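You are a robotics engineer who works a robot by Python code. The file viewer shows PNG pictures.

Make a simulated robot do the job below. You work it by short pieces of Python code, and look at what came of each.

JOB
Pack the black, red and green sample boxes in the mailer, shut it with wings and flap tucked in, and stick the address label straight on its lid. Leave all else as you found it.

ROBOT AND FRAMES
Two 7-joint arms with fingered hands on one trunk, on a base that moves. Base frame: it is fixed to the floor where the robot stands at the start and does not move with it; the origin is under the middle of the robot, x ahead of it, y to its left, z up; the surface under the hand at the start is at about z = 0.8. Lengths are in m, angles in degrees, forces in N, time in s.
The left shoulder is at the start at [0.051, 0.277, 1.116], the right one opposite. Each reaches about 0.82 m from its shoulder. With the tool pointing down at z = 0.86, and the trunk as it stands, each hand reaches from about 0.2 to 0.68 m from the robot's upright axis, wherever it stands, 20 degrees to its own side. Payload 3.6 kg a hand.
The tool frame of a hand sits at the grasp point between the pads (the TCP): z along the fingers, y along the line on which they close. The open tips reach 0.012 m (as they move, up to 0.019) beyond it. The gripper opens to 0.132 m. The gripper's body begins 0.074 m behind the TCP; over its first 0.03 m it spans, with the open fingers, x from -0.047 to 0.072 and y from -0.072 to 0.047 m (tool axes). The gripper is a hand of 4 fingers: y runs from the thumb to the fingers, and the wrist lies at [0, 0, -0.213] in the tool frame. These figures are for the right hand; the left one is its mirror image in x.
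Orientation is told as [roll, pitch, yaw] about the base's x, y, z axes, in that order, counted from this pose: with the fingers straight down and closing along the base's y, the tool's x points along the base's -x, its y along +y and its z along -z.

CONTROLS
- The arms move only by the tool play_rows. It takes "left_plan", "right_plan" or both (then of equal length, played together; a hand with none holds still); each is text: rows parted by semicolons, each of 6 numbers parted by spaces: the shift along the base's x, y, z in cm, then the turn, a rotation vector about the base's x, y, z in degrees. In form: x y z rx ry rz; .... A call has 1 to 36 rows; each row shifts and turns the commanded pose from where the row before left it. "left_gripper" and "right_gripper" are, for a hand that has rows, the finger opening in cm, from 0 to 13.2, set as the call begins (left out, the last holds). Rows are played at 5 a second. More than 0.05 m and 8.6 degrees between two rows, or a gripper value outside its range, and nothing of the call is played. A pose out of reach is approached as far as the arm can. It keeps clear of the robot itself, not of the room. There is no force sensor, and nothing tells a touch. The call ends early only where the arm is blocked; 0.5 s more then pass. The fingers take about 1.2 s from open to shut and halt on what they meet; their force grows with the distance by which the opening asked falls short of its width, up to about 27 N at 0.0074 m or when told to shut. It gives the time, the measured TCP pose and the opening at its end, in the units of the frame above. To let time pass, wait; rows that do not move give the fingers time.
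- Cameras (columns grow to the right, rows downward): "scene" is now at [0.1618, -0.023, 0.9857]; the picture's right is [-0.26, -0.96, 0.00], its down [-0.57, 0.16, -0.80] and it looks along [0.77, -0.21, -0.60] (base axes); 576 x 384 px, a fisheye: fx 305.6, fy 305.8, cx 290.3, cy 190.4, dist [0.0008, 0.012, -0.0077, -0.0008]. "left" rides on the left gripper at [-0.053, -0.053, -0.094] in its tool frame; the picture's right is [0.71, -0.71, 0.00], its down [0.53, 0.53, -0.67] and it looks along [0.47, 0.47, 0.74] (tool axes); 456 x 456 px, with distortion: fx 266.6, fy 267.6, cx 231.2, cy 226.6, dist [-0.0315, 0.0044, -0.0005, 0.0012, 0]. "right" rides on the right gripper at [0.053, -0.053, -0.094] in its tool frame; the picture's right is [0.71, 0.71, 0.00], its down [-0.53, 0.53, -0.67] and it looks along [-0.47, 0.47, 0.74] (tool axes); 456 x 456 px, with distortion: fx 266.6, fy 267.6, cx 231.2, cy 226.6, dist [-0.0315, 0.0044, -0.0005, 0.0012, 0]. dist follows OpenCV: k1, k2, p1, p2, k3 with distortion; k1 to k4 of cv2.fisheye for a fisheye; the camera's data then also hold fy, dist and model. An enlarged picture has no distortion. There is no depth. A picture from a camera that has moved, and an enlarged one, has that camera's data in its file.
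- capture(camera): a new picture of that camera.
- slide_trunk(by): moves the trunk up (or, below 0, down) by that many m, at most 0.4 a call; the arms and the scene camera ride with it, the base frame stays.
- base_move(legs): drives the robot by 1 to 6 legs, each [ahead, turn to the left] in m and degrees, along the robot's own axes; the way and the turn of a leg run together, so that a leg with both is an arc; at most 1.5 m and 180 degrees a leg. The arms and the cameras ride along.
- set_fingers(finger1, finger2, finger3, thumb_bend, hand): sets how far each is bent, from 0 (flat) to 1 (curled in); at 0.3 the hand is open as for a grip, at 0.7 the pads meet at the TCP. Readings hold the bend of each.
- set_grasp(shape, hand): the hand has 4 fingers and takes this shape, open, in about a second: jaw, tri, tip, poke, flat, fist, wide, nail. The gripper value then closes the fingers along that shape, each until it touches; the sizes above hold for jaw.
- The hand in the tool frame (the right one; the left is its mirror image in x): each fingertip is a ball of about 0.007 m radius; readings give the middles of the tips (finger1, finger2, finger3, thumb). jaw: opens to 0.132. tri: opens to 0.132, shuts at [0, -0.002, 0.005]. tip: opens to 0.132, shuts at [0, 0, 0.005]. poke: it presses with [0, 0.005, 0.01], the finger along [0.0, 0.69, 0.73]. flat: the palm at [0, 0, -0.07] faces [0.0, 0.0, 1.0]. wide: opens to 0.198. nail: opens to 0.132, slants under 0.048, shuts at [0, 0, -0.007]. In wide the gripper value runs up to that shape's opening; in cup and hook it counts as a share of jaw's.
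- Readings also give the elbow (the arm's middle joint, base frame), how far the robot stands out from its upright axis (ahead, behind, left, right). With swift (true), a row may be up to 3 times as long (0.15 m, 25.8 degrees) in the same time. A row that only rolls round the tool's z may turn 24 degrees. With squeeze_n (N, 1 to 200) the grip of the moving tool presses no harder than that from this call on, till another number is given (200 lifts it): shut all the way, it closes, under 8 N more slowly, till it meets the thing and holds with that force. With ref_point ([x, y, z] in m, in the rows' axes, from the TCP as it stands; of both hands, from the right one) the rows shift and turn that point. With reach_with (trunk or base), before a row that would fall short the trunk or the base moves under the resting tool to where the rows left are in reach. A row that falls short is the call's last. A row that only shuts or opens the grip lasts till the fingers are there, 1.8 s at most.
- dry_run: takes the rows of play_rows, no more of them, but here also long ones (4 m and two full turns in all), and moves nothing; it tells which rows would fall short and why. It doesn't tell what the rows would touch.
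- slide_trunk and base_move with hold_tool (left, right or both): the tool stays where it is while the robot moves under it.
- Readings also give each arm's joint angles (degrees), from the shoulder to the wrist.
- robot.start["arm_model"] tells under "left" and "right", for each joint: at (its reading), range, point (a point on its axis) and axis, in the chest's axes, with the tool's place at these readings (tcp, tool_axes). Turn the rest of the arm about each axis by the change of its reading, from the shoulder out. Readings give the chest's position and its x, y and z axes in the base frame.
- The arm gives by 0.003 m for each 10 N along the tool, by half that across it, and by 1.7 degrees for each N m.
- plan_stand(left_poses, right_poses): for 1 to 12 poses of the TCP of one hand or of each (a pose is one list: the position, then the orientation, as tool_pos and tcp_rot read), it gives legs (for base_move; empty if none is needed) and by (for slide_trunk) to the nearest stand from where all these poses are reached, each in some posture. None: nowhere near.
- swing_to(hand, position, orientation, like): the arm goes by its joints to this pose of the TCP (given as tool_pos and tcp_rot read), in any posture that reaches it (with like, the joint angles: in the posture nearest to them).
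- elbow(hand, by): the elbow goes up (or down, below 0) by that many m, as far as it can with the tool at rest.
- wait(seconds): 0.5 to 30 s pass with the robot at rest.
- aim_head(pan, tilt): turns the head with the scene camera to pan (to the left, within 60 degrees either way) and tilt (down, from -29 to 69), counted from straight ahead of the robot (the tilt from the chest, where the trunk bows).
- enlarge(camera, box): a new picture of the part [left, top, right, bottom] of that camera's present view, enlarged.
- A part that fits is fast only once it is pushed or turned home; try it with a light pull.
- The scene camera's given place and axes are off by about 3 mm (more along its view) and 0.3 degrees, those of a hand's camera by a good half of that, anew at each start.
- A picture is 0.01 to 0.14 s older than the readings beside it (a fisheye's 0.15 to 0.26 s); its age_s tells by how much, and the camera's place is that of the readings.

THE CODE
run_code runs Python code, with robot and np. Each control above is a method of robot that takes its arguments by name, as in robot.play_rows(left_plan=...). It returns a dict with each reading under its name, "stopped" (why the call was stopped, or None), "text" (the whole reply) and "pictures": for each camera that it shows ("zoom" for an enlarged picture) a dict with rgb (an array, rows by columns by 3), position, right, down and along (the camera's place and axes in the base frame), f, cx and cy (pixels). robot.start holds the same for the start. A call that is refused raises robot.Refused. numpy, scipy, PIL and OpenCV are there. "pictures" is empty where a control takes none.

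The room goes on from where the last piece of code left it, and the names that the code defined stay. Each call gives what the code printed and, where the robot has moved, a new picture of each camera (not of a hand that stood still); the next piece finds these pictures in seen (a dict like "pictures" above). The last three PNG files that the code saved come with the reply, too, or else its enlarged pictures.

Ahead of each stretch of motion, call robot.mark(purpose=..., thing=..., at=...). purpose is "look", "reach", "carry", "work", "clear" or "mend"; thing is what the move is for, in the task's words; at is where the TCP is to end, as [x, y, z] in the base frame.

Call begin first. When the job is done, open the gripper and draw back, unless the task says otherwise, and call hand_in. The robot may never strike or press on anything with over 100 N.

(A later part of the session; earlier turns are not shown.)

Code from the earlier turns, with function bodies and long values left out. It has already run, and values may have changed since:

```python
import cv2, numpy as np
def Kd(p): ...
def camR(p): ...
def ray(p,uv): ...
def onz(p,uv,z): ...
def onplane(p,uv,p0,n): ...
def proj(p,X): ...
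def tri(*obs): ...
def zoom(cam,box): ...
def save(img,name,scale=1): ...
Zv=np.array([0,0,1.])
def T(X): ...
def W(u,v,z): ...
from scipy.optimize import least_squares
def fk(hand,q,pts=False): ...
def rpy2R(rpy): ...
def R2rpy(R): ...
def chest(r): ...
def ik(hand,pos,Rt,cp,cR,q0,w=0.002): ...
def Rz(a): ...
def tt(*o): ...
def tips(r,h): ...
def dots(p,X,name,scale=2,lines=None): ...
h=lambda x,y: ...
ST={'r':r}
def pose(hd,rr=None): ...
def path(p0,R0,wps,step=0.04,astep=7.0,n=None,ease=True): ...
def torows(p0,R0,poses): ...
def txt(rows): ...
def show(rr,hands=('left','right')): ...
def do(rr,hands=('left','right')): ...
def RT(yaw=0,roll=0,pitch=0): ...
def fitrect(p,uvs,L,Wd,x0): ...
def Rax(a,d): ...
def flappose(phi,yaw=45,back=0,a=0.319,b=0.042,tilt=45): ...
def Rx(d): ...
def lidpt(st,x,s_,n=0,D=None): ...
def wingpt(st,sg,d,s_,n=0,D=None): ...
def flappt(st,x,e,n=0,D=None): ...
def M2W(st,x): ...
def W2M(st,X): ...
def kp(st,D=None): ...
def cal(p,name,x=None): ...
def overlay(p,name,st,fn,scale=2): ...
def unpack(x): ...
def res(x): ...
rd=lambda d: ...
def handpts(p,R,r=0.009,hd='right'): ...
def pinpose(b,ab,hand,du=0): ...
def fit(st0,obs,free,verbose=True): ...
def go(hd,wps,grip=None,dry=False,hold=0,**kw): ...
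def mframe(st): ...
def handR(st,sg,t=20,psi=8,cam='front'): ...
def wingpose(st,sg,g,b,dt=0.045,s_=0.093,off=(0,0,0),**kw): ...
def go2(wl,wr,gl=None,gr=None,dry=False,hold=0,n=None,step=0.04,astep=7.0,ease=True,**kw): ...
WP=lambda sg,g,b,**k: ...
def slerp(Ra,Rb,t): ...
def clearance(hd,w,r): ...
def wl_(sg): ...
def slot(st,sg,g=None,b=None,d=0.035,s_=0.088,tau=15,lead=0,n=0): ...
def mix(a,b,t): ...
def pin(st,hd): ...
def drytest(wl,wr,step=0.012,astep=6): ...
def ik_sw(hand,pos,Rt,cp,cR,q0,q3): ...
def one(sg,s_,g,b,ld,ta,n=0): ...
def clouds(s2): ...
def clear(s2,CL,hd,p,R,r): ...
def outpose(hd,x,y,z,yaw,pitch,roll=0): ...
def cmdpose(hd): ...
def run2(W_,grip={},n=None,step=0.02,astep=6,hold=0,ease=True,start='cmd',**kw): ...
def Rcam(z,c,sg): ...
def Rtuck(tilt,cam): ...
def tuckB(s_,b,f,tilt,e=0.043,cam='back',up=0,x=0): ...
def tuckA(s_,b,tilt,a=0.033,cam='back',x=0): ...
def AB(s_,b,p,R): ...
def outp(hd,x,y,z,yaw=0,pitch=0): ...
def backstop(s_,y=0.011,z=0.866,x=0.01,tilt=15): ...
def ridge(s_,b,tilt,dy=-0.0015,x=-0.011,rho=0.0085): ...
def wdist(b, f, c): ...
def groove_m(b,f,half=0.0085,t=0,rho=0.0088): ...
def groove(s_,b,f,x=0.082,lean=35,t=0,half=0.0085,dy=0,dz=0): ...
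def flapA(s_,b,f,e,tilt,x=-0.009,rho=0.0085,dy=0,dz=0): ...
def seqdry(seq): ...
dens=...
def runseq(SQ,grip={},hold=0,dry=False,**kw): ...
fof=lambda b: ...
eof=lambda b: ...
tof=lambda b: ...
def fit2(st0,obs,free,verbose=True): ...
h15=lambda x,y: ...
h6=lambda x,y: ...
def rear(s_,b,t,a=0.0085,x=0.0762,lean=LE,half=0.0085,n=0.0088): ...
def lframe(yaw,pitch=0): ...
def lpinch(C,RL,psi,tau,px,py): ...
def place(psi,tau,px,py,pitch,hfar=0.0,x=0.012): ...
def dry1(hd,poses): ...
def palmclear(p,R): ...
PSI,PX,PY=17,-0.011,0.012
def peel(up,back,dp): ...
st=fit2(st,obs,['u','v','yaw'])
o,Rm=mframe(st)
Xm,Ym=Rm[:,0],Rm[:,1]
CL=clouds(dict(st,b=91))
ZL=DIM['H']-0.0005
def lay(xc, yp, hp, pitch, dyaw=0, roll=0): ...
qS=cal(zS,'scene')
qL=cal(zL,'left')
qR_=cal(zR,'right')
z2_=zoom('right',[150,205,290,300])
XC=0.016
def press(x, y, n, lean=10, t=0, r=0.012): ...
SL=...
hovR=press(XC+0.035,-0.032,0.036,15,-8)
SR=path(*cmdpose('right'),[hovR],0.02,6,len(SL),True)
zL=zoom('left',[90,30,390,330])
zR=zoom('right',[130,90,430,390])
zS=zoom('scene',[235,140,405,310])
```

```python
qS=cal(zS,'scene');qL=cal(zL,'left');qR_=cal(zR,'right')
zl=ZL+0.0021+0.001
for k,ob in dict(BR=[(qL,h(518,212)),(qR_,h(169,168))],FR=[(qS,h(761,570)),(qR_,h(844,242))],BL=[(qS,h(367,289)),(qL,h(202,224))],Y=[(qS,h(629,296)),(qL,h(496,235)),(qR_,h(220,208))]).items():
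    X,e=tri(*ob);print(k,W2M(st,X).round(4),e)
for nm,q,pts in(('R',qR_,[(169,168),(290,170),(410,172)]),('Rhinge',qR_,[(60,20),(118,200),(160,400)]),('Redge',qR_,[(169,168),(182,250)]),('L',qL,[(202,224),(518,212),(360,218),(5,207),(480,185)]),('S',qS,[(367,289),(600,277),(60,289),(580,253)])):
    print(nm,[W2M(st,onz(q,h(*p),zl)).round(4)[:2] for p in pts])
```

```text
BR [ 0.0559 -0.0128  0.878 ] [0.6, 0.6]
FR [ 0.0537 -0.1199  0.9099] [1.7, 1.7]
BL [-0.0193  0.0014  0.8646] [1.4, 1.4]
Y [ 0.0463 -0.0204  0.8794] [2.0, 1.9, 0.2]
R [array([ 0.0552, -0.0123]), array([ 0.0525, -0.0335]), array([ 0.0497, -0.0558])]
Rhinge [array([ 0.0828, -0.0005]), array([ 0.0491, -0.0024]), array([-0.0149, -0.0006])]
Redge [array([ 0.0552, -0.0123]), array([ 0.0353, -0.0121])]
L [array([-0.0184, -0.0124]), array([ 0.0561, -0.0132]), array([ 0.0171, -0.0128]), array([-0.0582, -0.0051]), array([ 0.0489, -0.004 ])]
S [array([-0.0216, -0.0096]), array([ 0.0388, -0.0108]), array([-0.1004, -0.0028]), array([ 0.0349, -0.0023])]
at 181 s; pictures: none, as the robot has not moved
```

```python
XC=0.0175
ztop=lambda y:0.8785+0.03*y
def pad(x,y,n,lean=0):
    # level square of tips over (x,y); n: gap between the tips' undersides and the lid
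    t=1.7;al=np.radians(lean);Rt=Rx(t);z=Rm@Rt@[-np.sin(al),0,-np.cos(al)];c=Rm@Rt@[np.cos(al),0,-np.sin(al)]
    return M2W(st,[x,y,ztop(y)+0.0003+0.007+n])-z*0.0053,Rcam(z,c,1)
Lc=cmdpose('left')
def brace(gap,zc=0.852,pitch=27,x=0.005,r=0.015):
    RL=lframe(st['yaw'],pitch);p,R=lpinch(M2W(st,[x,-0.16,zc]),RL,PSI,0,0,0)
    ty=max(W2M(st,p+R@np.array([d[0]*r,d[1]*r,0.005]))[1] for d in[(1,0),(0,1),(-1,0),(0,-1)])
    return p+Ym*(-0.147-0.007-gap-ty),R
out=(Lc[0]-0.05*Ym+0.004*Zv,Lc[1])
seq=[(Lc,pad(XC,-0.028,0.01)),(Lc,pad(XC,-0.028,-0.002)),(out,pad(XC,-0.028,-0.002)),(brace(0.008),pad(XC,-0.028,-0.002)),(brace(0),pad(XC,-0.028,-0.002)),(brace(0),pad(XC,-0.07,-0.002)),(brace(0),pad(XC,-0.112,-0.002))]
print(seqdry(seq))
print(T(brace(0)[0]),clear(st,CL,'left',*brace(0),0.015))
X=handpts(*brace(0),0.015,'left');print(np.array([T(x) for x in X]).round(3))
```

```text
['every row is in reach']
[0.2507 0.057  0.8563] {'flap': np.float64(7.6), 'lid': np.float64(11.4), 'rim': np.float64(2.1), 'wing': np.float64(71.8)}
[[ 0.257 -0.026  0.869]
 [ 0.272  0.003  0.849]
 [ 0.267  0.033  0.846]
 [ 0.262  0.053  0.847]
 [ 0.207 -0.015  0.862]
 [ 0.212  0.017  0.841]
 [ 0.229  0.042  0.841]
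 [ 0.242  0.058  0.844]
 [ 0.205  0.009  0.909]
 [ 0.21   0.045  0.896]
 [ 0.228  0.06   0.877]
 [ 0.241  0.068  0.863]
 [ 0.256 -0.003  0.916]
 [ 0.27   0.031  0.905]
 [ 0.266  0.051  0.882]
 [ 0.262  0.063  0.865]
 [ 0.225  0.01   0.964]
 [ 0.218 -0.004  0.992]]
at 181 s; pictures: scene
```

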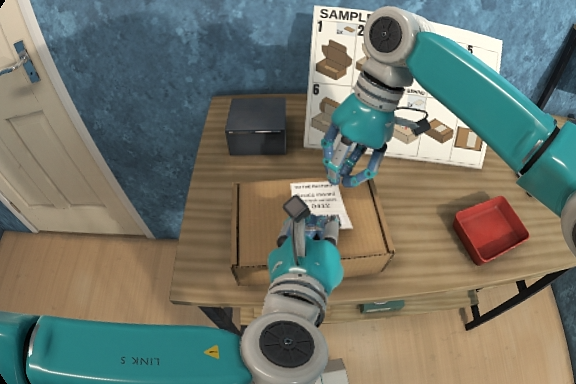

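```python
tk=pad(XC,-0.028,-0.002)
robot.mark(purpose='work',thing="address label",at=[float(v) for v in tk[0]])
r=run2({'right':[pad(XC+0.004,-0.028,0.012),tk]},grip={'right':1.4},step=0.009,astep=4)
print([ (W2M(st,t)).round(4) for t in tips(ST['r'],'right')], ((cmdpose('right')[0]-pose('right')[0])@Rm).round(4), W2M(st,tk[0])-W2M(st,pose('right')[0]))
zL=zoom('left',[90,30,390,330]); save(zL['rgb'],'z1.png',2)
zR=zoom('right',[130,90,430,390]); save(zR['rgb'],'z2.png',2)
```

```text
right T [0.2587 0.1957 0.8903] rpyT [-1.3 -1.4 47.1] gap 0.0139 q [29.9, 3.5, -34.9, 69.0, 19.0, -88.8, -91.8] elbow [ 0.455 -0.02   1.133]
   tips [[0.0134, 0.0002, 0.0045], [-0.0002, 0.0135, 0.0054], [-0.0131, 0.0003, 0.0049], [0.0012, -0.0129, 0.0046]] bend [0.66, 0.66, 0.66, 0.66]
clock 182.8 stopped None robot [ 0.2116 -0.2489] 54.1 chest z 1.39
["right joints allow a turn about the tool's z of: [60.0, -100.0]"]
[array([ 0.027 , -0.0371,  0.8834]), array([ 0.008 , -0.0368,  0.8825]), array([ 0.0083, -0.0183,  0.8836]), array([ 0.0278, -0.0193,  0.8839])] [-0.0005 -0.0001 -0.0004] [-0.0002 -0.0005  0.0001]
at 183 s; pictures: scene, right, z1.png, z2.png
```

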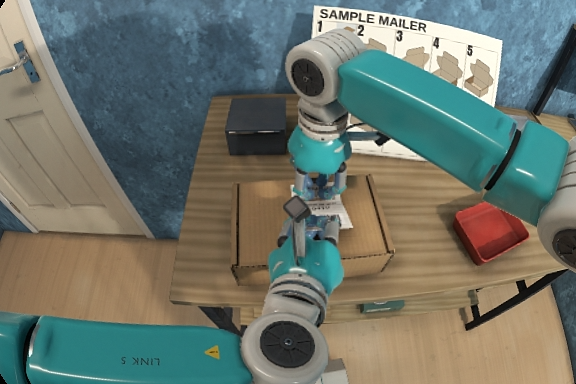

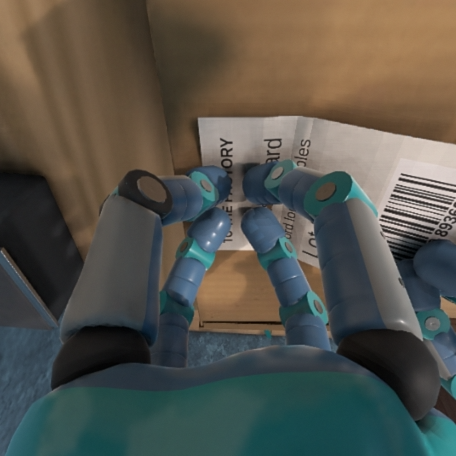

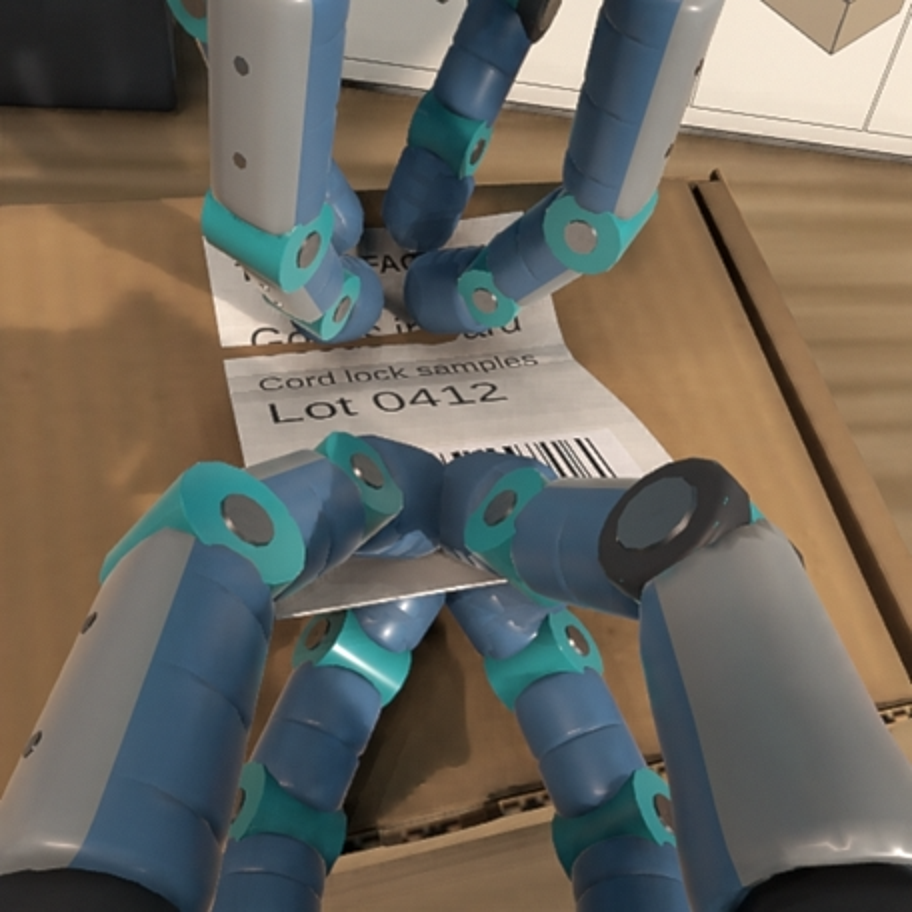

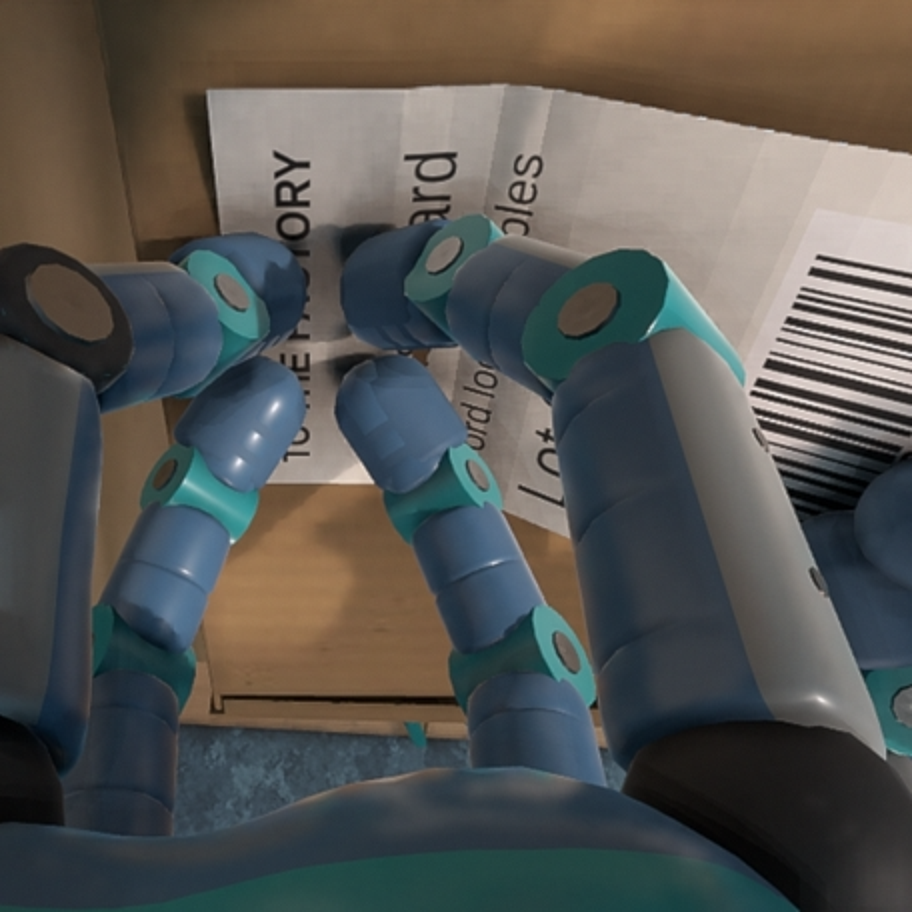

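```python
Lc=cmdpose('left')
out=(Lc[0]-0.046*Ym+0.003*Zv,Lc[1])
robot.mark(purpose='clear',thing="address label",at=[float(v) for v in out[0]])
SL=[(Lc[0]+d*Ym+u*Zv,Lc[1]) for d,u in((0,0),(0,0.0005),(-0.002,0.001),(-0.008,0.002),(-0.018,0.003),(-0.030,0.003),(-0.040,0.003),(-0.046,0.003))]
r=runseq({'left':SL},grip={'left':1.8})
zL=zoom('left',[90,0,390,300]); save(zL['rgb'],'z1.png',2)
pR=robot.capture(camera='right')['pictures']['right']; save(pR['rgb'],'z2.png',2)
zS=zoom('scene',[235,140,405,310]); save(zS['rgb'],'z3.png',2)
```

```text
left T [0.2509 0.0637 0.9125] rpyT [-60.2 -31.   58. ] gap 0.0172 q [21.2, 4.3, -91.8, 81.9, -47.3, -68.1, -119.8] elbow [-0.074 -0.143  1.1  ]
   tips [[-0.0164, 0.0006, 0.0051], [-0.0008, 0.016, 0.0049], [0.0161, -0.0008, 0.005], [-0.0004, -0.0162, 0.0061]] bend [0.65, 0.65, 0.65, 0.65]
clock 185.5 stopped None robot [ 0.2116 -0.2489] 54.1 chest z 1.3898
["left joints allow a turn about the tool's z of: [80.0, -220.0]"]
at 186 s; pictures: scene, left, z1.png, z2.png, z3.png
```

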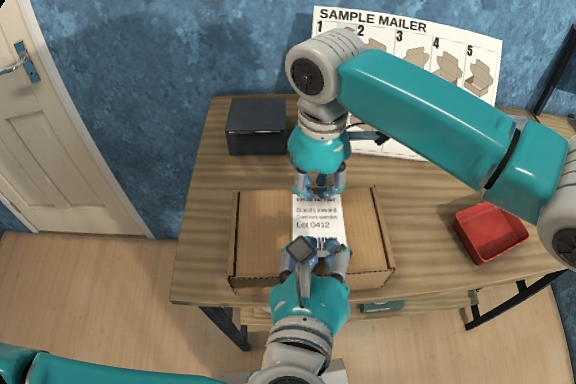

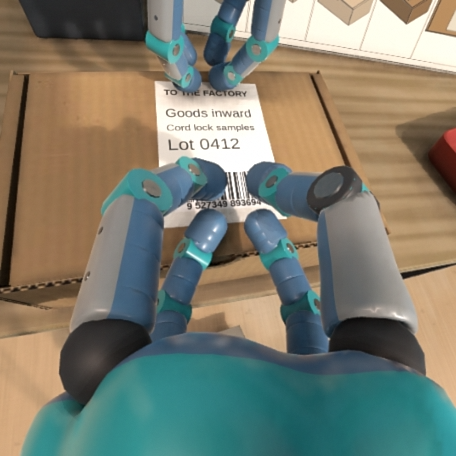

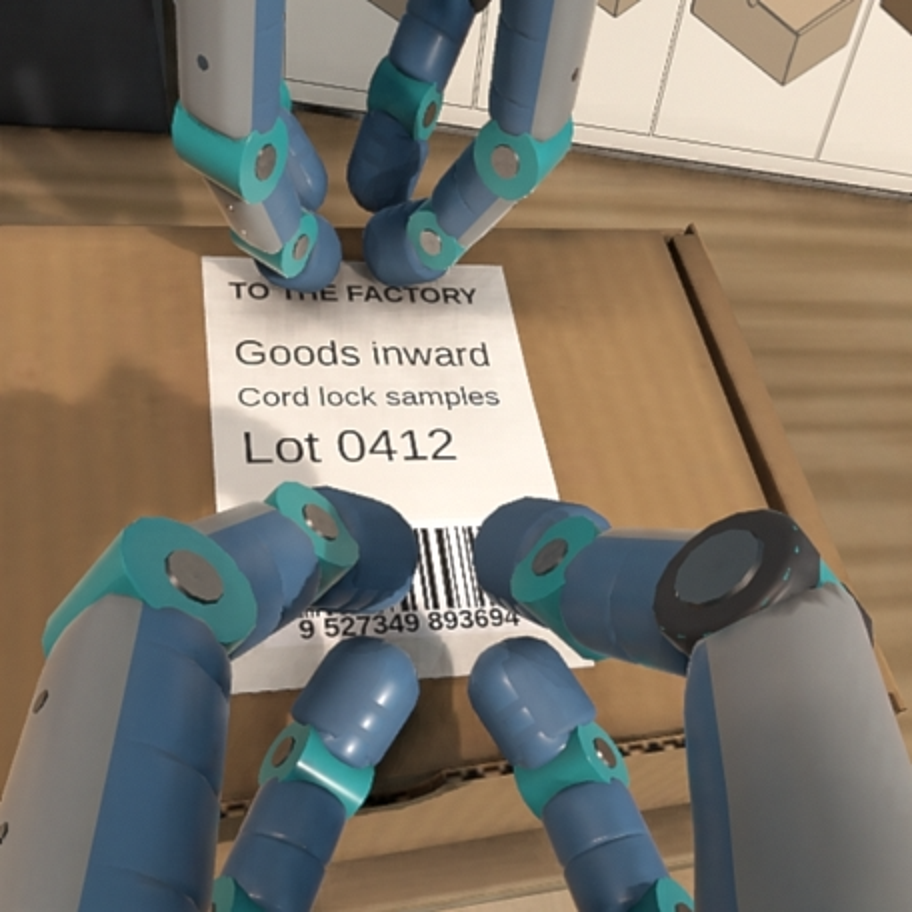

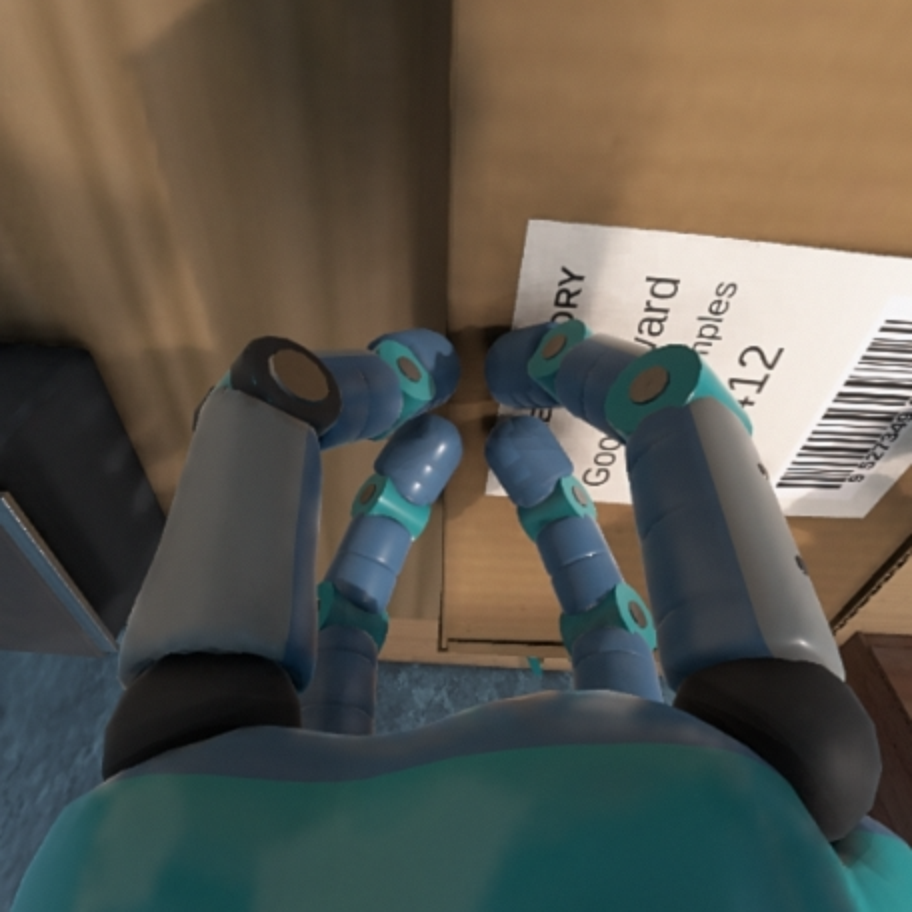

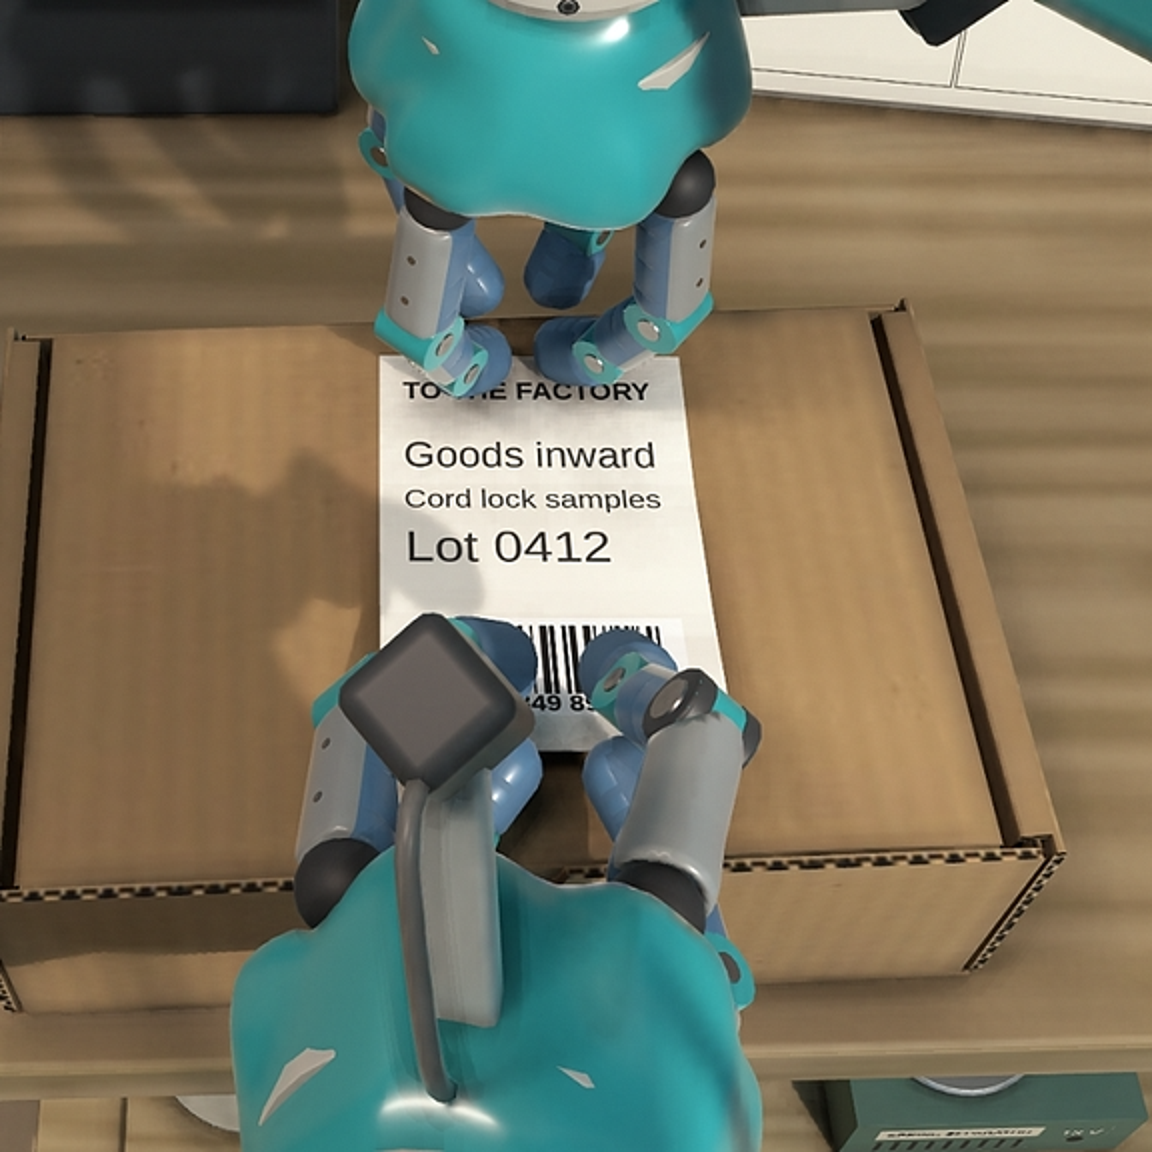

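```python
obs=[(zS,'scene',[('BL',h(10,331)),('BR',h(906,302)),('FR',h(1067,852)),('FbR',h(968,971)),(('FL','FR'),h(100,899)),(('FL','FR'),h(800,868))])]
st=fit2(st,obs,['u','v','yaw']);o,Rm=mframe(st);Xm,Ym=Rm[:,0],Rm[:,1];CL=clouds(dict(st,b=91))
qS=cal(zS,'scene');qL=cal(zL,'left');zR=zoom('right',[200,80,456,336]);qR_=cal(zR,'right'); save(zR['rgb'],'z2.png',2)
qp=cal(pR,'right')
for k,ob in dict(BR=[(qS,h(678,357)),(qp,h(529,220))],BL=[(qS,h(378,355)),(qp,h(486,494))],FR=[(qL,h(594,663))]).items():
    if len(ob)>1: X,e=tri(*ob);print(k,W2M(st,X).round(4),e)
zl=0.8785+0.0021
for nm,q,pts in(('R',qp,[(529,220),(486,494),(905,258),(862,517)]),('Rhinge',qp,[(452,20),(449,300),(445,600)]),('L',qL,[(201,257),(500,266),(594,663),(235,692),(5,225),(660,231)]),('S',qS,[(378,355),(678,357),(381,640),(722,670),(560,751),(60,336),(860,309)])):
    print(nm,[W2M(st,onz(q,h(*p),zl)).round(4)[:2] for p in pts])
print([ (W2M(st,t)).round(4) for t in tips(ST['r'],'right')]);print([ (W2M(st,t)).round(4) for t in tips(ST['r'],'left')])
```

```text
Traceback (most recent call last):
  File "code132", line 2, in <module>
    st=fit2(st,obs,['u','v','yaw']);o,Rm=mframe(st);Xm,Ym=Rm[:,0],Rm[:,1];CL=clouds(dict(st,b=91))
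  File "code109", line 13, in fit2
    so=least_squares(f,[st0[k] for k in free],loss='soft_l1',x_scale='jac',diff_step=1e-4);s2=dict(st0);s2.update(zip(free,so.x))
  File "code109", line 9, in f
    i=np.argmin(np.linalg.norm(P-uv,axis=1));i=min(max(i,1),len(P)-2);t=P[i+1]-P[i-1];t/=np.linalg.norm(t)
ValueError: attempt to get argmin of an empty sequence
at 186 s; pictures: none, as the robot has not moved
```

```python
st=fit2(dict(st,v=0.205,yaw=1.0),[(zS,'scene',obs[0][2][:4])],['u','v','yaw'])
st=fit2(st,obs,['u','v','yaw']);o,Rm=mframe(st);Xm,Ym=Rm[:,0],Rm[:,1];CL=clouds(dict(st,b=91))
qS=cal(zS,'scene');qL=cal(zL,'left');zR=zoom('right',[200,80,456,336]);qR_=cal(zR,'right'); save(zR['rgb'],'z2.png',2)
qp=cal(pR,'right')
for k,ob in dict(BR=[(qS,h(678,357)),(qp,h(529,220))],BL=[(qS,h(378,355)),(qp,h(486,494))]).items():
    X,e=tri(*ob);print(k,W2M(st,X).round(4),e)
zl=0.8785+0.0021
for nm,q,pts in(('R',qp,[(529,220),(486,494),(905,258),(862,517)]),('Rhinge',qp,[(452,20),(449,300),(445,600)]),('L',qL,[(201,257),(500,266),(594,663),(235,692),(5,225),(660,231)]),('S',qS,[(378,355),(678,357),(381,640),(722,670),(560,751),(60,336),(860,309)])):
    print(nm,[W2M(st,onz(q,h(*p),zl)).round(4)[:2] for p in pts])
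print([ (W2M(st,t)).round(4) for t in tips(ST['r'],'right')]);print([ (W2M(st,t)).round(4) for t in tips(ST['r'],'left')])
```

```text
{'u': 0.2422, 'v': 0.202, 'yaw': -0.1367, 'b': 90.0, 'f': 90.0, 'gL': 88.0, 'gR': 88.0, 'dz': 0.0021} [-1.2  0.   1.7  0.2 -0.6 -0.1  0.4 -0.3]
{'u': 0.2416, 'v': 0.2013, 'yaw': 0.1379, 'b': 90.0, 'f': 90.0, 'gL': 88.0, 'gR': 88.0, 'dz': 0.0021} [-1.9  1.1  1.2  0.4 -0.4  0.2  0.6 -0.   1.1  0.8]
BR [ 0.0557 -0.0155  0.8768] [2.1, 2.1]
BL [-0.0202 -0.0124  0.877 ] [2.0, 2.0]
R [array([ 0.058 , -0.0164]), array([-0.0165, -0.0135]), array([ 0.0552, -0.0905]), array([-0.0188, -0.1227])]
Rhinge [array([ 0.0871, -0.0011]), array([ 0.0411, -0.0018]), array([-0.071, -0.003])]
L [array([-0.0161, -0.0167]), array([ 0.0574, -0.0198]), array([ 0.0513, -0.1306]), array([-0.02  , -0.1276]), array([-0.0584, -0.0067]), array([ 0.1067, -0.0068])]
S [array([-0.0212, -0.0114]), array([ 0.0537, -0.0153]), array([-0.0244, -0.0915]), array([ 0.0509, -0.1023]), array([ 0.0129, -0.1201]), array([-0.1012, -0.0018]), array([ 0.1023, -0.0021])]
[array([ 0.0254, -0.0152,  0.8844]), array([ 0.0059, -0.0165,  0.8834]), array([0.0059, 0.0027, 0.8846]), array([0.0253, 0.0041, 0.8846])]
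[array([-0.002 , -0.1257,  0.9162]), array([-0.0007, -0.1358,  0.8968]), array([ 0.0224, -0.1404,  0.9006]), array([ 0.0206, -0.1291,  0.92  ])]
at 186 s; pictures: z2.png
```

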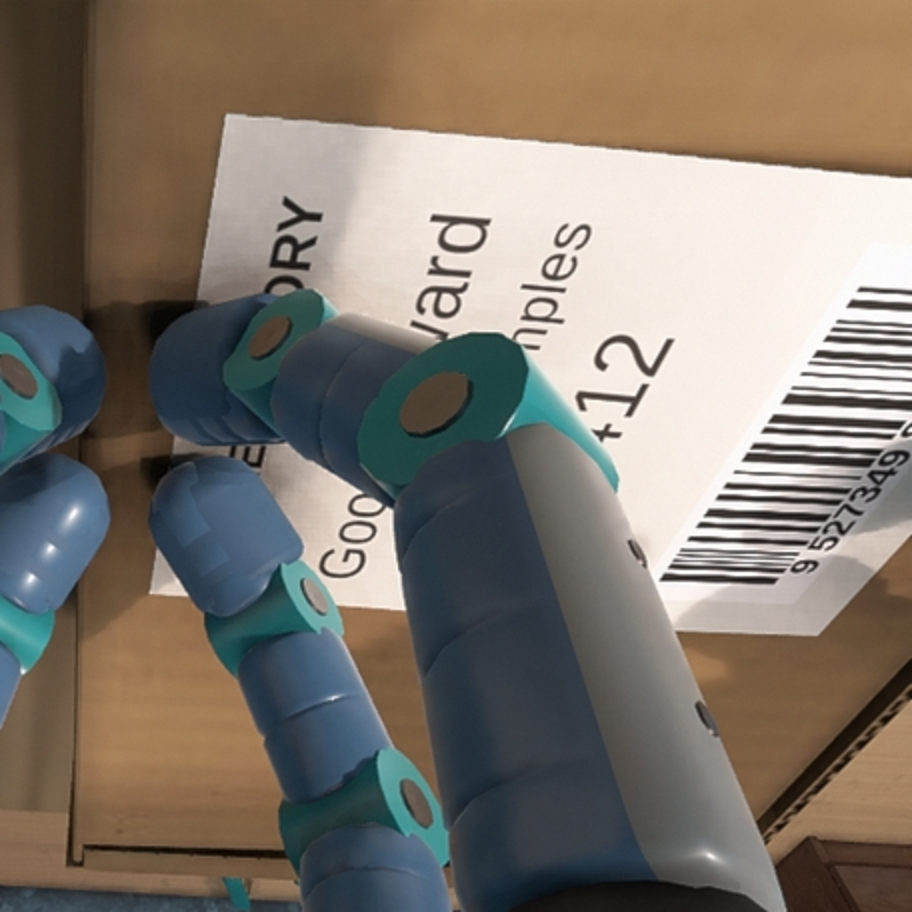

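```python
import cv2
def rect(q,img,s_,x0=-0.125,x1=0.125,y0=-0.16,y1=0.015,res=0.00025,zf=ztop):
    xs=np.arange(x0,x1,res);ys=np.arange(y1,y0,-res);XX,YY=np.meshgrid(xs,ys);o_,R_=mframe(s_)
    P=o_+np.c_[XX.ravel(),YY.ravel(),zf(YY.ravel())]@R_.T
    uv=proj(q,P).reshape(len(ys),len(xs),2).astype(np.float32)
    return cv2.remap(img,uv[...,0],uv[...,1],cv2.INTER_CUBIC),xs,ys
zS=zoom('scene',[222,150,402,330]);qS=cal(zS,'scene')
im,xs,ys=rect(qS,zS['rgb'],st);save(im,'z1.png')
im2,_,_=rect(qp,pR['rgb'],st);save(im2,'z2.png')
def edge(im,axis,rng,win,ch=2,sign=1):
    g=cv2.GaussianBlur(im[...,ch].astype(float),(0,0),1.5);pts=[]
    for a in np.arange(rng[0],rng[1],0.001):
        if axis=='v':
            j=np.argmin(abs(ys-a));m=(xs>win[0])&(xs<win[1]);pr_=np.gradient(g[j])*sign;c=xs
        else:
            j=np.argmin(abs(xs-a));m=(ys>win[0])&(ys<win[1]);pr_=np.gradient(g[:,j])*sign;c=ys
        k=np.where(m)[0];i=k[np.argmax(pr_[k])];w=np.clip(pr_[i-4:i+5],0,None);pts.append((a,(c[i-4:i+5]*w).sum()/max(w.sum(),1e-9)))
    pts=np.array(pts);so=least_squares(lambda p:(p[0]*(pts[:,0]-pts[:,0].mean())+p[1]-pts[:,1])*1000,[0,np.median(pts[:,1])],loss='cauchy',f_scale=0.2)
    return round(np.degrees(np.arctan(so.x[0]))*(-1 if axis=='v' else 1),2),round(so.x[1],4),round(float(np.median(abs(so.fun))),2)
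print('label L',edge(im,'v',(-0.085,-0.015),(-0.03,-0.017)),'label R',edge(im,'v',(-0.095,-0.02),(0.046,0.06),sign=-1))
print('lid L',edge(im,'v',(-0.135,-0.01),(-0.108,-0.1),0,1),'lid R',edge(im,'v',(-0.135,-0.01),(0.1,0.108),0,-1),'hinge',edge(im,'h',(-0.1,-0.04),(-0.006,0.003),0,1))
```

```text
label L (np.float64(-2.66), np.float64(-0.0228), 0.02) label R (np.float64(-1.5), np.float64(0.0523), 0.13)
lid L (np.float64(-0.07), np.float64(-0.1032), 0.03) lid R (np.float64(0.13), np.float64(0.1041), 0.02) hinge (np.float64(-0.17), np.float64(-0.0009), 0.06)
at 186 s; pictures: z1.png, z2.png
```

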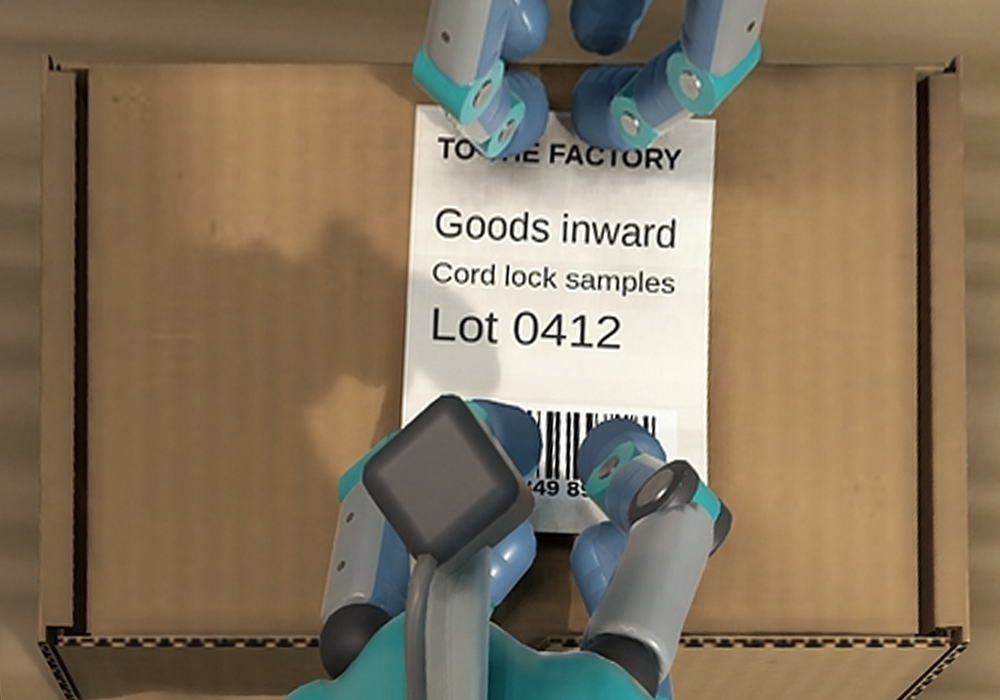

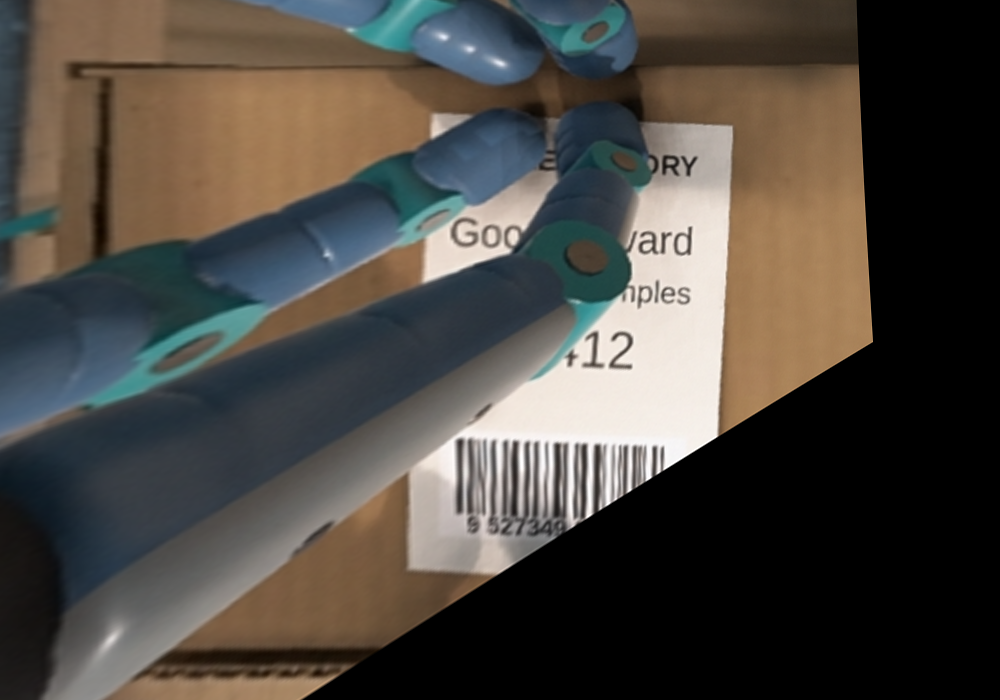

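```python
def brace(s_,gap,psi,pitch,zc=0.861,x=0.016,r=0.022):
    Rm_=mframe(s_)[1];ps,pt=np.radians(psi),np.radians(pitch)
    z=Rm_@[np.sin(ps)*np.cos(pt),np.cos(ps)*np.cos(pt),-np.sin(pt)]
    c=Rm_[:,1]-z*(z@Rm_[:,1]);c/=np.linalg.norm(c)
    R=Rcam(z,c,-1)
    return M2W(s_,[x,-0.147-0.007-gap,zc])-c*r/2**.5-z*0.005,R
def pad(s_,x,y,n,yaw=-2.5):
    Rm_=mframe(s_)[1];Rt=Rx(1.7)@Rz(yaw);z=Rm_@Rt@[0,0,-1];c=Rm_@Rt@[1,0,0]
    return M2W(s_,[x,y,ztop(y)+0.0003+0.007+n])-z*0.0053,Rcam(z,c,1)
xl=lambda y:0.0165+0.045*(y+0.0135)
sE=dict(st,v=0.231,yaw=0)
for psi,pitch in((0,30),(0,38),(6,35),(10,35),(10,42)):
    seq=[(brace(st,0.012,psi,pitch,zc=0.905),pad(st,xl(-.028),-0.028,0.004)),(brace(st,0.003,psi,pitch),pad(st,xl(-.028),-0.028,-0.003)),(brace(sE,0,psi,pitch),pad(sE,xl(-.112),-0.112,-0.003))]
    pl_,pr_=seq[-1];XL,rl=dens(handpts(*pl_,0.022,'left'),*pl_);XR,rr=dens(handpts(*pr_,0.014,'right'),*pr_)
    print(psi,pitch,seqdry(seq),clear(st,CL,'left',*brace(st,0,psi,pitch),0.022),round(1000*(np.linalg.norm(XL[:,None]-XR[None],axis=2)-rl[:,None]-rr[None]).min()),XL[:,2].min().round(3))
```

```text
0 30 ["left hand would fall short: row 2, 3 (row 2: the arm would meet the robot's body; short by 0.042 m and 0.0 degrees; the last pose is in reach with the trunk moved by -0.1 m; with reach_with the robot looks for a place from which the rows are in reach)"] {'flap': np.float64(7.6), 'lid': np.float64(12.2), 'rim': np.float64(1.9), 'wing': np.float64(63.7)} 19 0.837
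0 38 ["left hand would fall short: row 2, 3 (row 2: the arm would meet the robot's body; short by 0.028 m and 0.0 degrees; the last pose is in reach with the trunk moved by -0.1 m; with reach_with the robot looks for a place from which the rows are in reach)"] {'flap': np.float64(7.5), 'lid': np.float64(11.1), 'rim': np.float64(1.8), 'wing': np.float64(62.6)} 15 0.839
6 35 ["left hand would fall short: row 3 (row 3: the arm would meet the robot's body; short by 0.013 m and 0.0 degrees; the last pose is in reach with the trunk moved by -0.05 m; with reach_with the robot looks for a place from which the rows are in reach)"] {'flap': np.float64(7.5), 'lid': np.float64(10.6), 'rim': np.float64(2.0), 'wing': np.float64(65.8)} 16 0.836
10 35 ['every row is in reach'] {'flap': np.float64(7.4), 'lid': np.float64(9.9), 'rim': np.float64(1.8), 'wing': np.float64(67.7)} 15 0.836
10 42 ['every row is in reach'] {'flap': np.float64(7.3), 'lid': np.float64(9.4), 'rim': np.float64(1.9), 'wing': np.float64(66.1)} 7 0.838
at 186 s; pictures: scene
```

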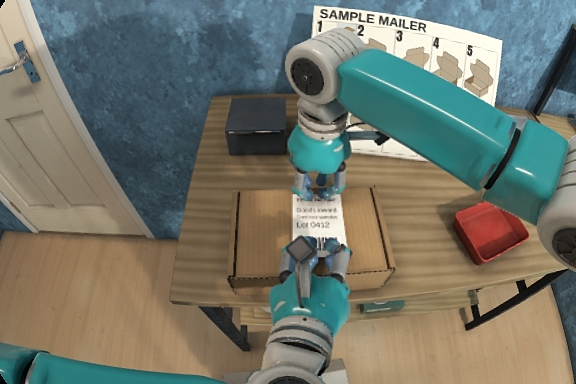

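```python
BP=(12,33)
b0=brace(st,0.003,*BP,zc=0.859)
wl=[brace(st,0.016,*BP,zc=0.912),brace(st,0.016,*BP,zc=0.878),b0]
pc,Rc=cmdpose('right')
wr=[pad(st,xl(-.012),-0.010,0.006),pad(st,xl(-.028),-0.027,0.005),pad(st,xl(-.028),-0.028,-0.0035)]
P=path(*cmdpose('left'),wl,0.014,4,None,True);print([min(clear(st,CL,'left',*q,0.022).values()) for q in P])
robot.mark(purpose='reach',thing="mailer and address label",at=[float(v) for v in wr[-1][0]])
r=run2({'left':wl,'right':wr},grip={'left':3.0},step=0.014,astep=4)
print([ (W2M(st,t)).round(4) for t in tips(ST['r'],'right')], W2M(st,wr[-1][0])-W2M(st,pose('right')[0]));print([ (W2M(st,t)).round(4) for t in tips(ST['r'],'left')])
pR=robot.capture(camera='right')['pictures']['right']; pL=robot.capture(camera='left')['pictures']['left']
zS=zoom('scene',[222,150,402,330]);qS=cal(zS,'scene');im,xs,ys=rect(qS,zS['rgb'],st);save(im,'z1.png')
zL=zoom('left',[90,0,390,300]); save(zL['rgb'],'z2.png',2)
zR=zoom('right',[200,80,456,336]); save(zR['rgb'],'z3.png',2)
```

```text
[np.float64(8.8), np.float64(16.3), np.float64(27.0), np.float64(34.0), np.float64(31.1), np.float64(22.6), np.float64(17.8), np.float64(15.2), np.float64(8.4), np.float64(5.0)]
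left T [0.2612 0.0304 0.8509] rpyT [-54.3 -19.9  64.7] gap 0.0292 q [14.2, -2.5, -90.1, 68.6, -47.0, -65.0, -107.0] elbow [-0.035 -0.18   1.091]
   tips [[-0.0209, -0.0007, 0.0051], [0.0001, 0.0221, 0.0053], [0.022, 0.0003, 0.0052], [-0.0004, -0.0214, 0.0053]] bend [0.61, 0.61, 0.61, 0.61]
right T [0.257  0.1735 0.8899] rpyT [-1.1 -1.4 43. ] gap 0.0152 q [25.8, 2.7, -34.3, 74.3, 15.9, -91.3, -87.5] elbow [ 0.456 -0.043  1.12 ]
   tips [[0.0134, 0.0002, 0.0045], [-0.0004, 0.013, 0.0053], [-0.0131, 0.0003, 0.0049], [0.0002, -0.0139, 0.0049]] bend [0.66, 0.66, 0.66, 0.65]
clock 188.1 stopped None robot [ 0.2116 -0.2489] 54.1 chest z 1.3902
["left joints allow a turn about the tool's z of: [70.0, -90.0]", "right joints allow a turn about the tool's z of: [50.0, -110.0]"]
[array([ 0.0243, -0.0376,  0.883 ]), array([ 0.0055, -0.0361,  0.8822]), array([ 0.0062, -0.0182,  0.8832]), array([ 0.0257, -0.0183,  0.8832])] [ 0.0005 -0.0004 -0.001 ]
[array([ 0.0027, -0.158 ,  0.8536]), array([ 0.0092, -0.1756,  0.829 ]), array([ 0.0387, -0.1756,  0.8382]), array([ 0.0305, -0.1576,  0.8624])]
at 188 s; pictures: scene, right, left, z1.png, z2.png, z3.png
```

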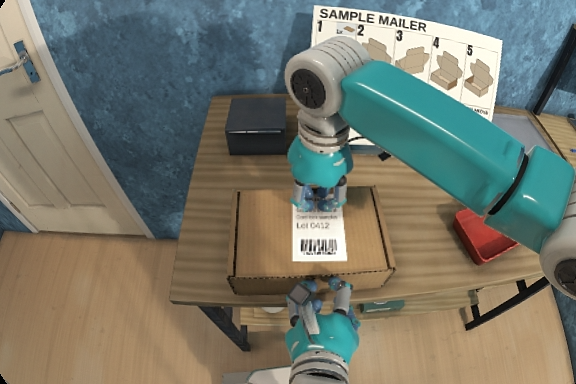

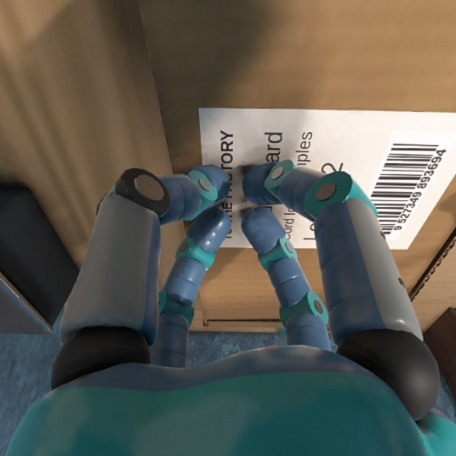

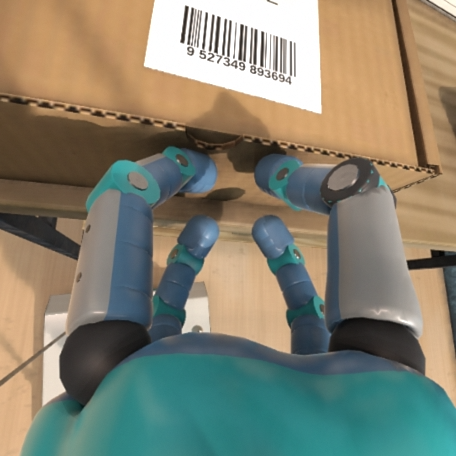

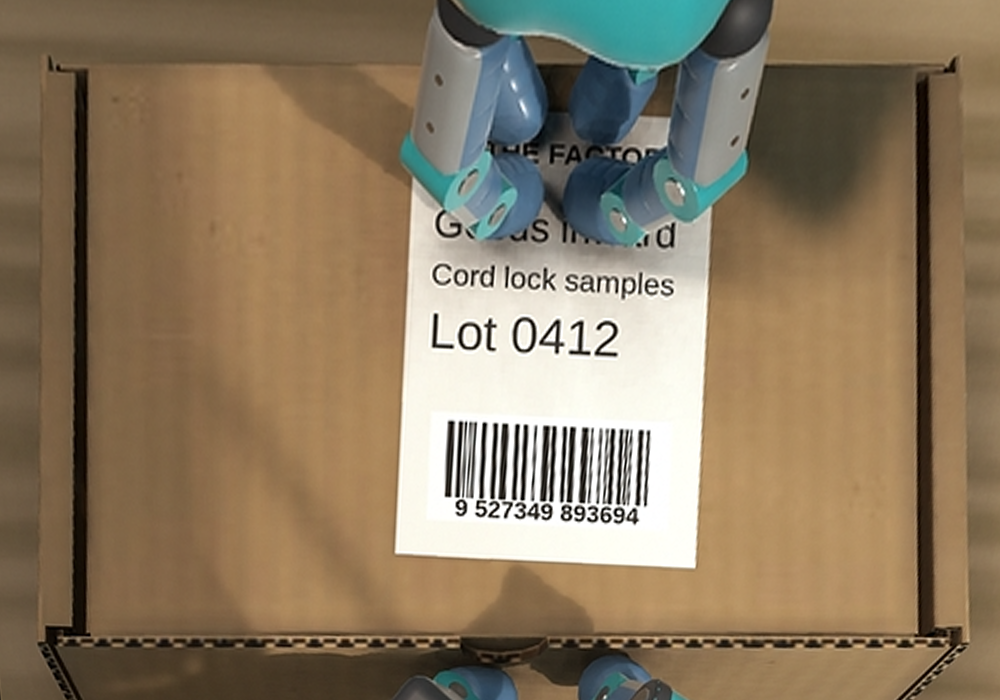

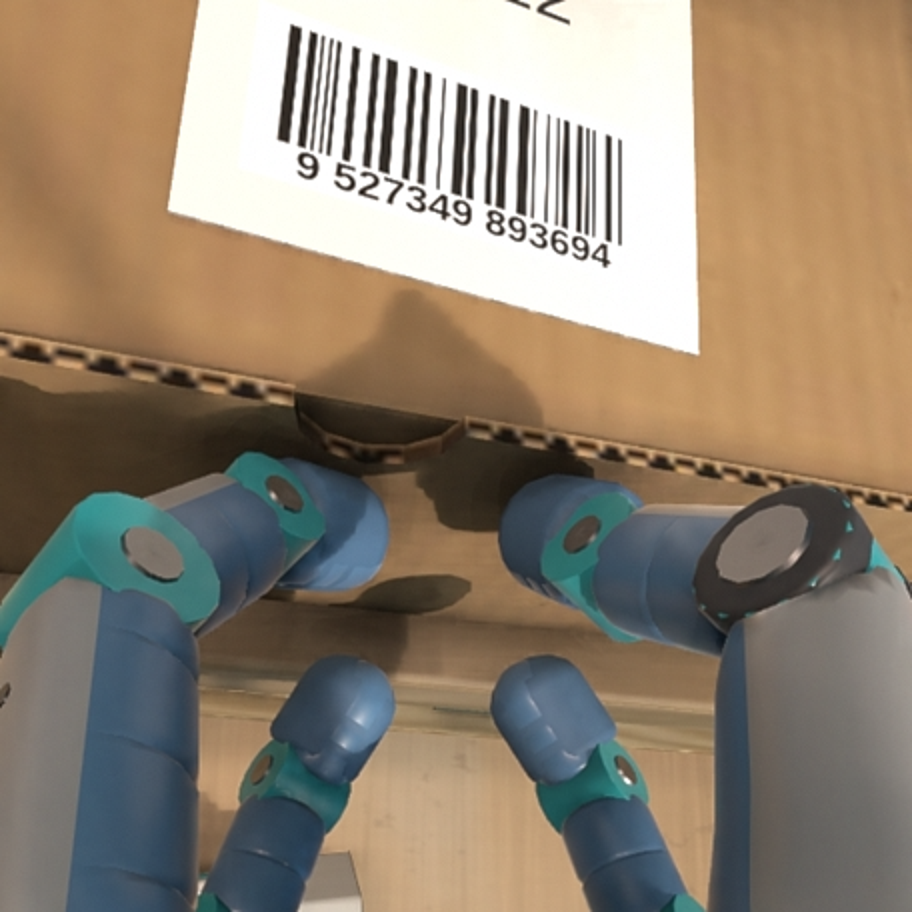

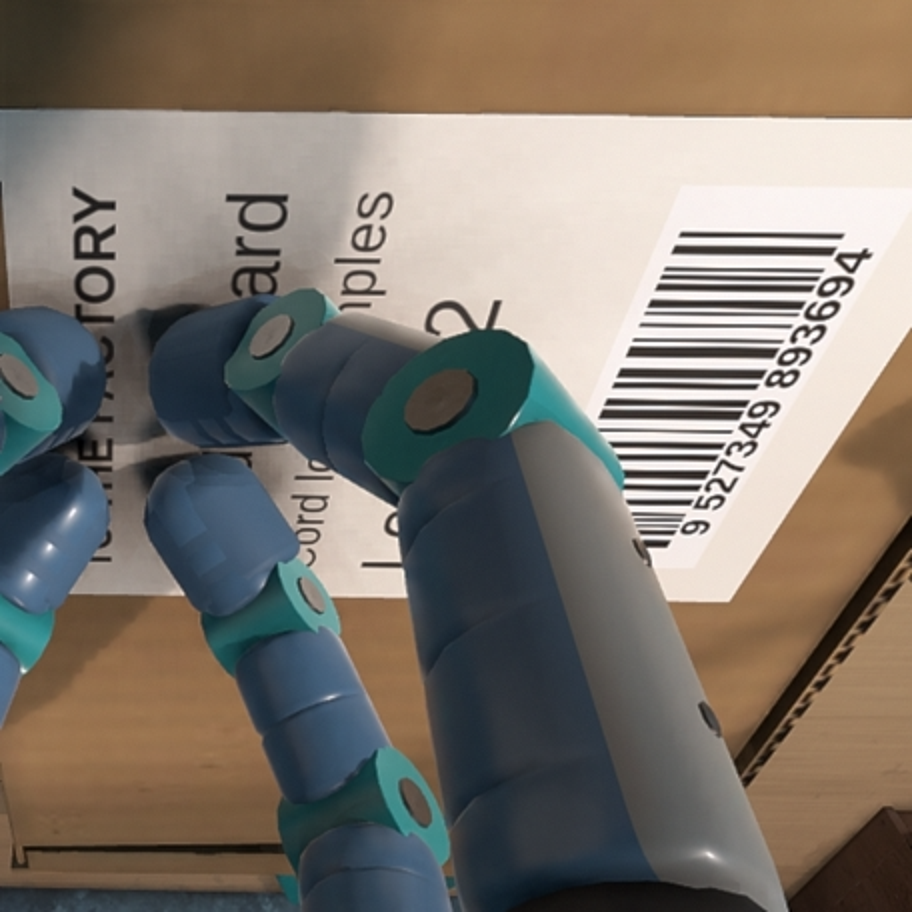

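```python
SL=[brace(st,0.0,*BP,zc=0.859)];SR=[pad(st,xl(-.028),-0.028,-0.004)]
ss=(1-np.cos(np.linspace(0,np.pi,12)[1:]))/2*0.5+np.linspace(0,1,12)[1:]*0.5
for s_ in ss:
    sx=dict(st,v=st['v']+0.030*s_);y=-0.028-0.083*s_
    SL.append(brace(sx,0,*BP,zc=0.859));SR.append(pad(sx,xl(y),y,-0.004))
robot.mark(purpose='work',thing="address label",at=[float(v) for v in SR[-1][0]])
r=runseq({'left':SL,'right':SR})
print([ (W2M(sx,t)).round(4) for t in tips(ST['r'],'right')], W2M(st,SR[-1][0])-W2M(st,pose('right')[0]));print([ (W2M(sx,t)).round(4) for t in tips(ST['r'],'left')])
pR=robot.capture(camera='right')['pictures']['right']; pL=robot.capture(camera='left')['pictures']['left']
zS=zoom('scene',[222,140,402,320]);qS=cal(zS,'scene');im,xs,ys=rect(qS,zS['rgb'],sx);save(im,'z1.png')
save(zS['rgb'],'z2.png',2)
im2,_,_=rect(cal(pR,'right'),pR['rgb'],sx);save(im2,'z3.png')
```

```text
left T [0.2602 0.0627 0.8516] rpyT [-54.4 -19.4  64.7] gap 0.0295 q [17.3, -3.4, -87.6, 65.7, -44.8, -61.6, -106.9] elbow [-0.032 -0.164  1.096]
   tips [[-0.0206, -0.0004, 0.0048], [0.0001, 0.0221, 0.0053], [0.022, 0.0003, 0.0052], [-0.0003, -0.0225, 0.005]] bend [0.62, 0.61, 0.61, 0.61]
right T [0.2538 0.1195 0.8882] rpyT [-1.3 -1.5 42.5] gap 0.014 q [18.1, 3.5, -38.7, 85.1, 12.6, -94.6, -82.9] elbow [ 0.467 -0.079  1.1  ]
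   tips [[0.0146, 0.0002, 0.005], [-0.0001, 0.0143, 0.0044], [-0.0131, 0.0003, 0.0049], [-0.0003, -0.0136, 0.0054]] bend [0.66, 0.66, 0.66, 0.66]
clock 191.0 stopped None robot [ 0.2116 -0.2489] 54.1 chest z 1.3902
["left joints allow a turn about the tool's z of: [50.0, -110.0]", "right joints allow a turn about the tool's z of: [50.0, -140.0]"]
[array([ 0.0217, -0.1225,  0.8807]), array([ 0.0013, -0.1211,  0.8814]), array([ 0.0029, -0.1021,  0.8815]), array([ 0.0218, -0.1022,  0.881 ])] [ 0.0001  0.0006 -0.0023]
[array([ 0.0017, -0.1562,  0.854 ]), array([ 0.0083, -0.1734,  0.8296]), array([ 0.0377, -0.1734,  0.8391]), array([ 0.0299, -0.1552,  0.8641])]
at 191 s; pictures: scene, right, left, z1.png, z2.png, z3.png
```

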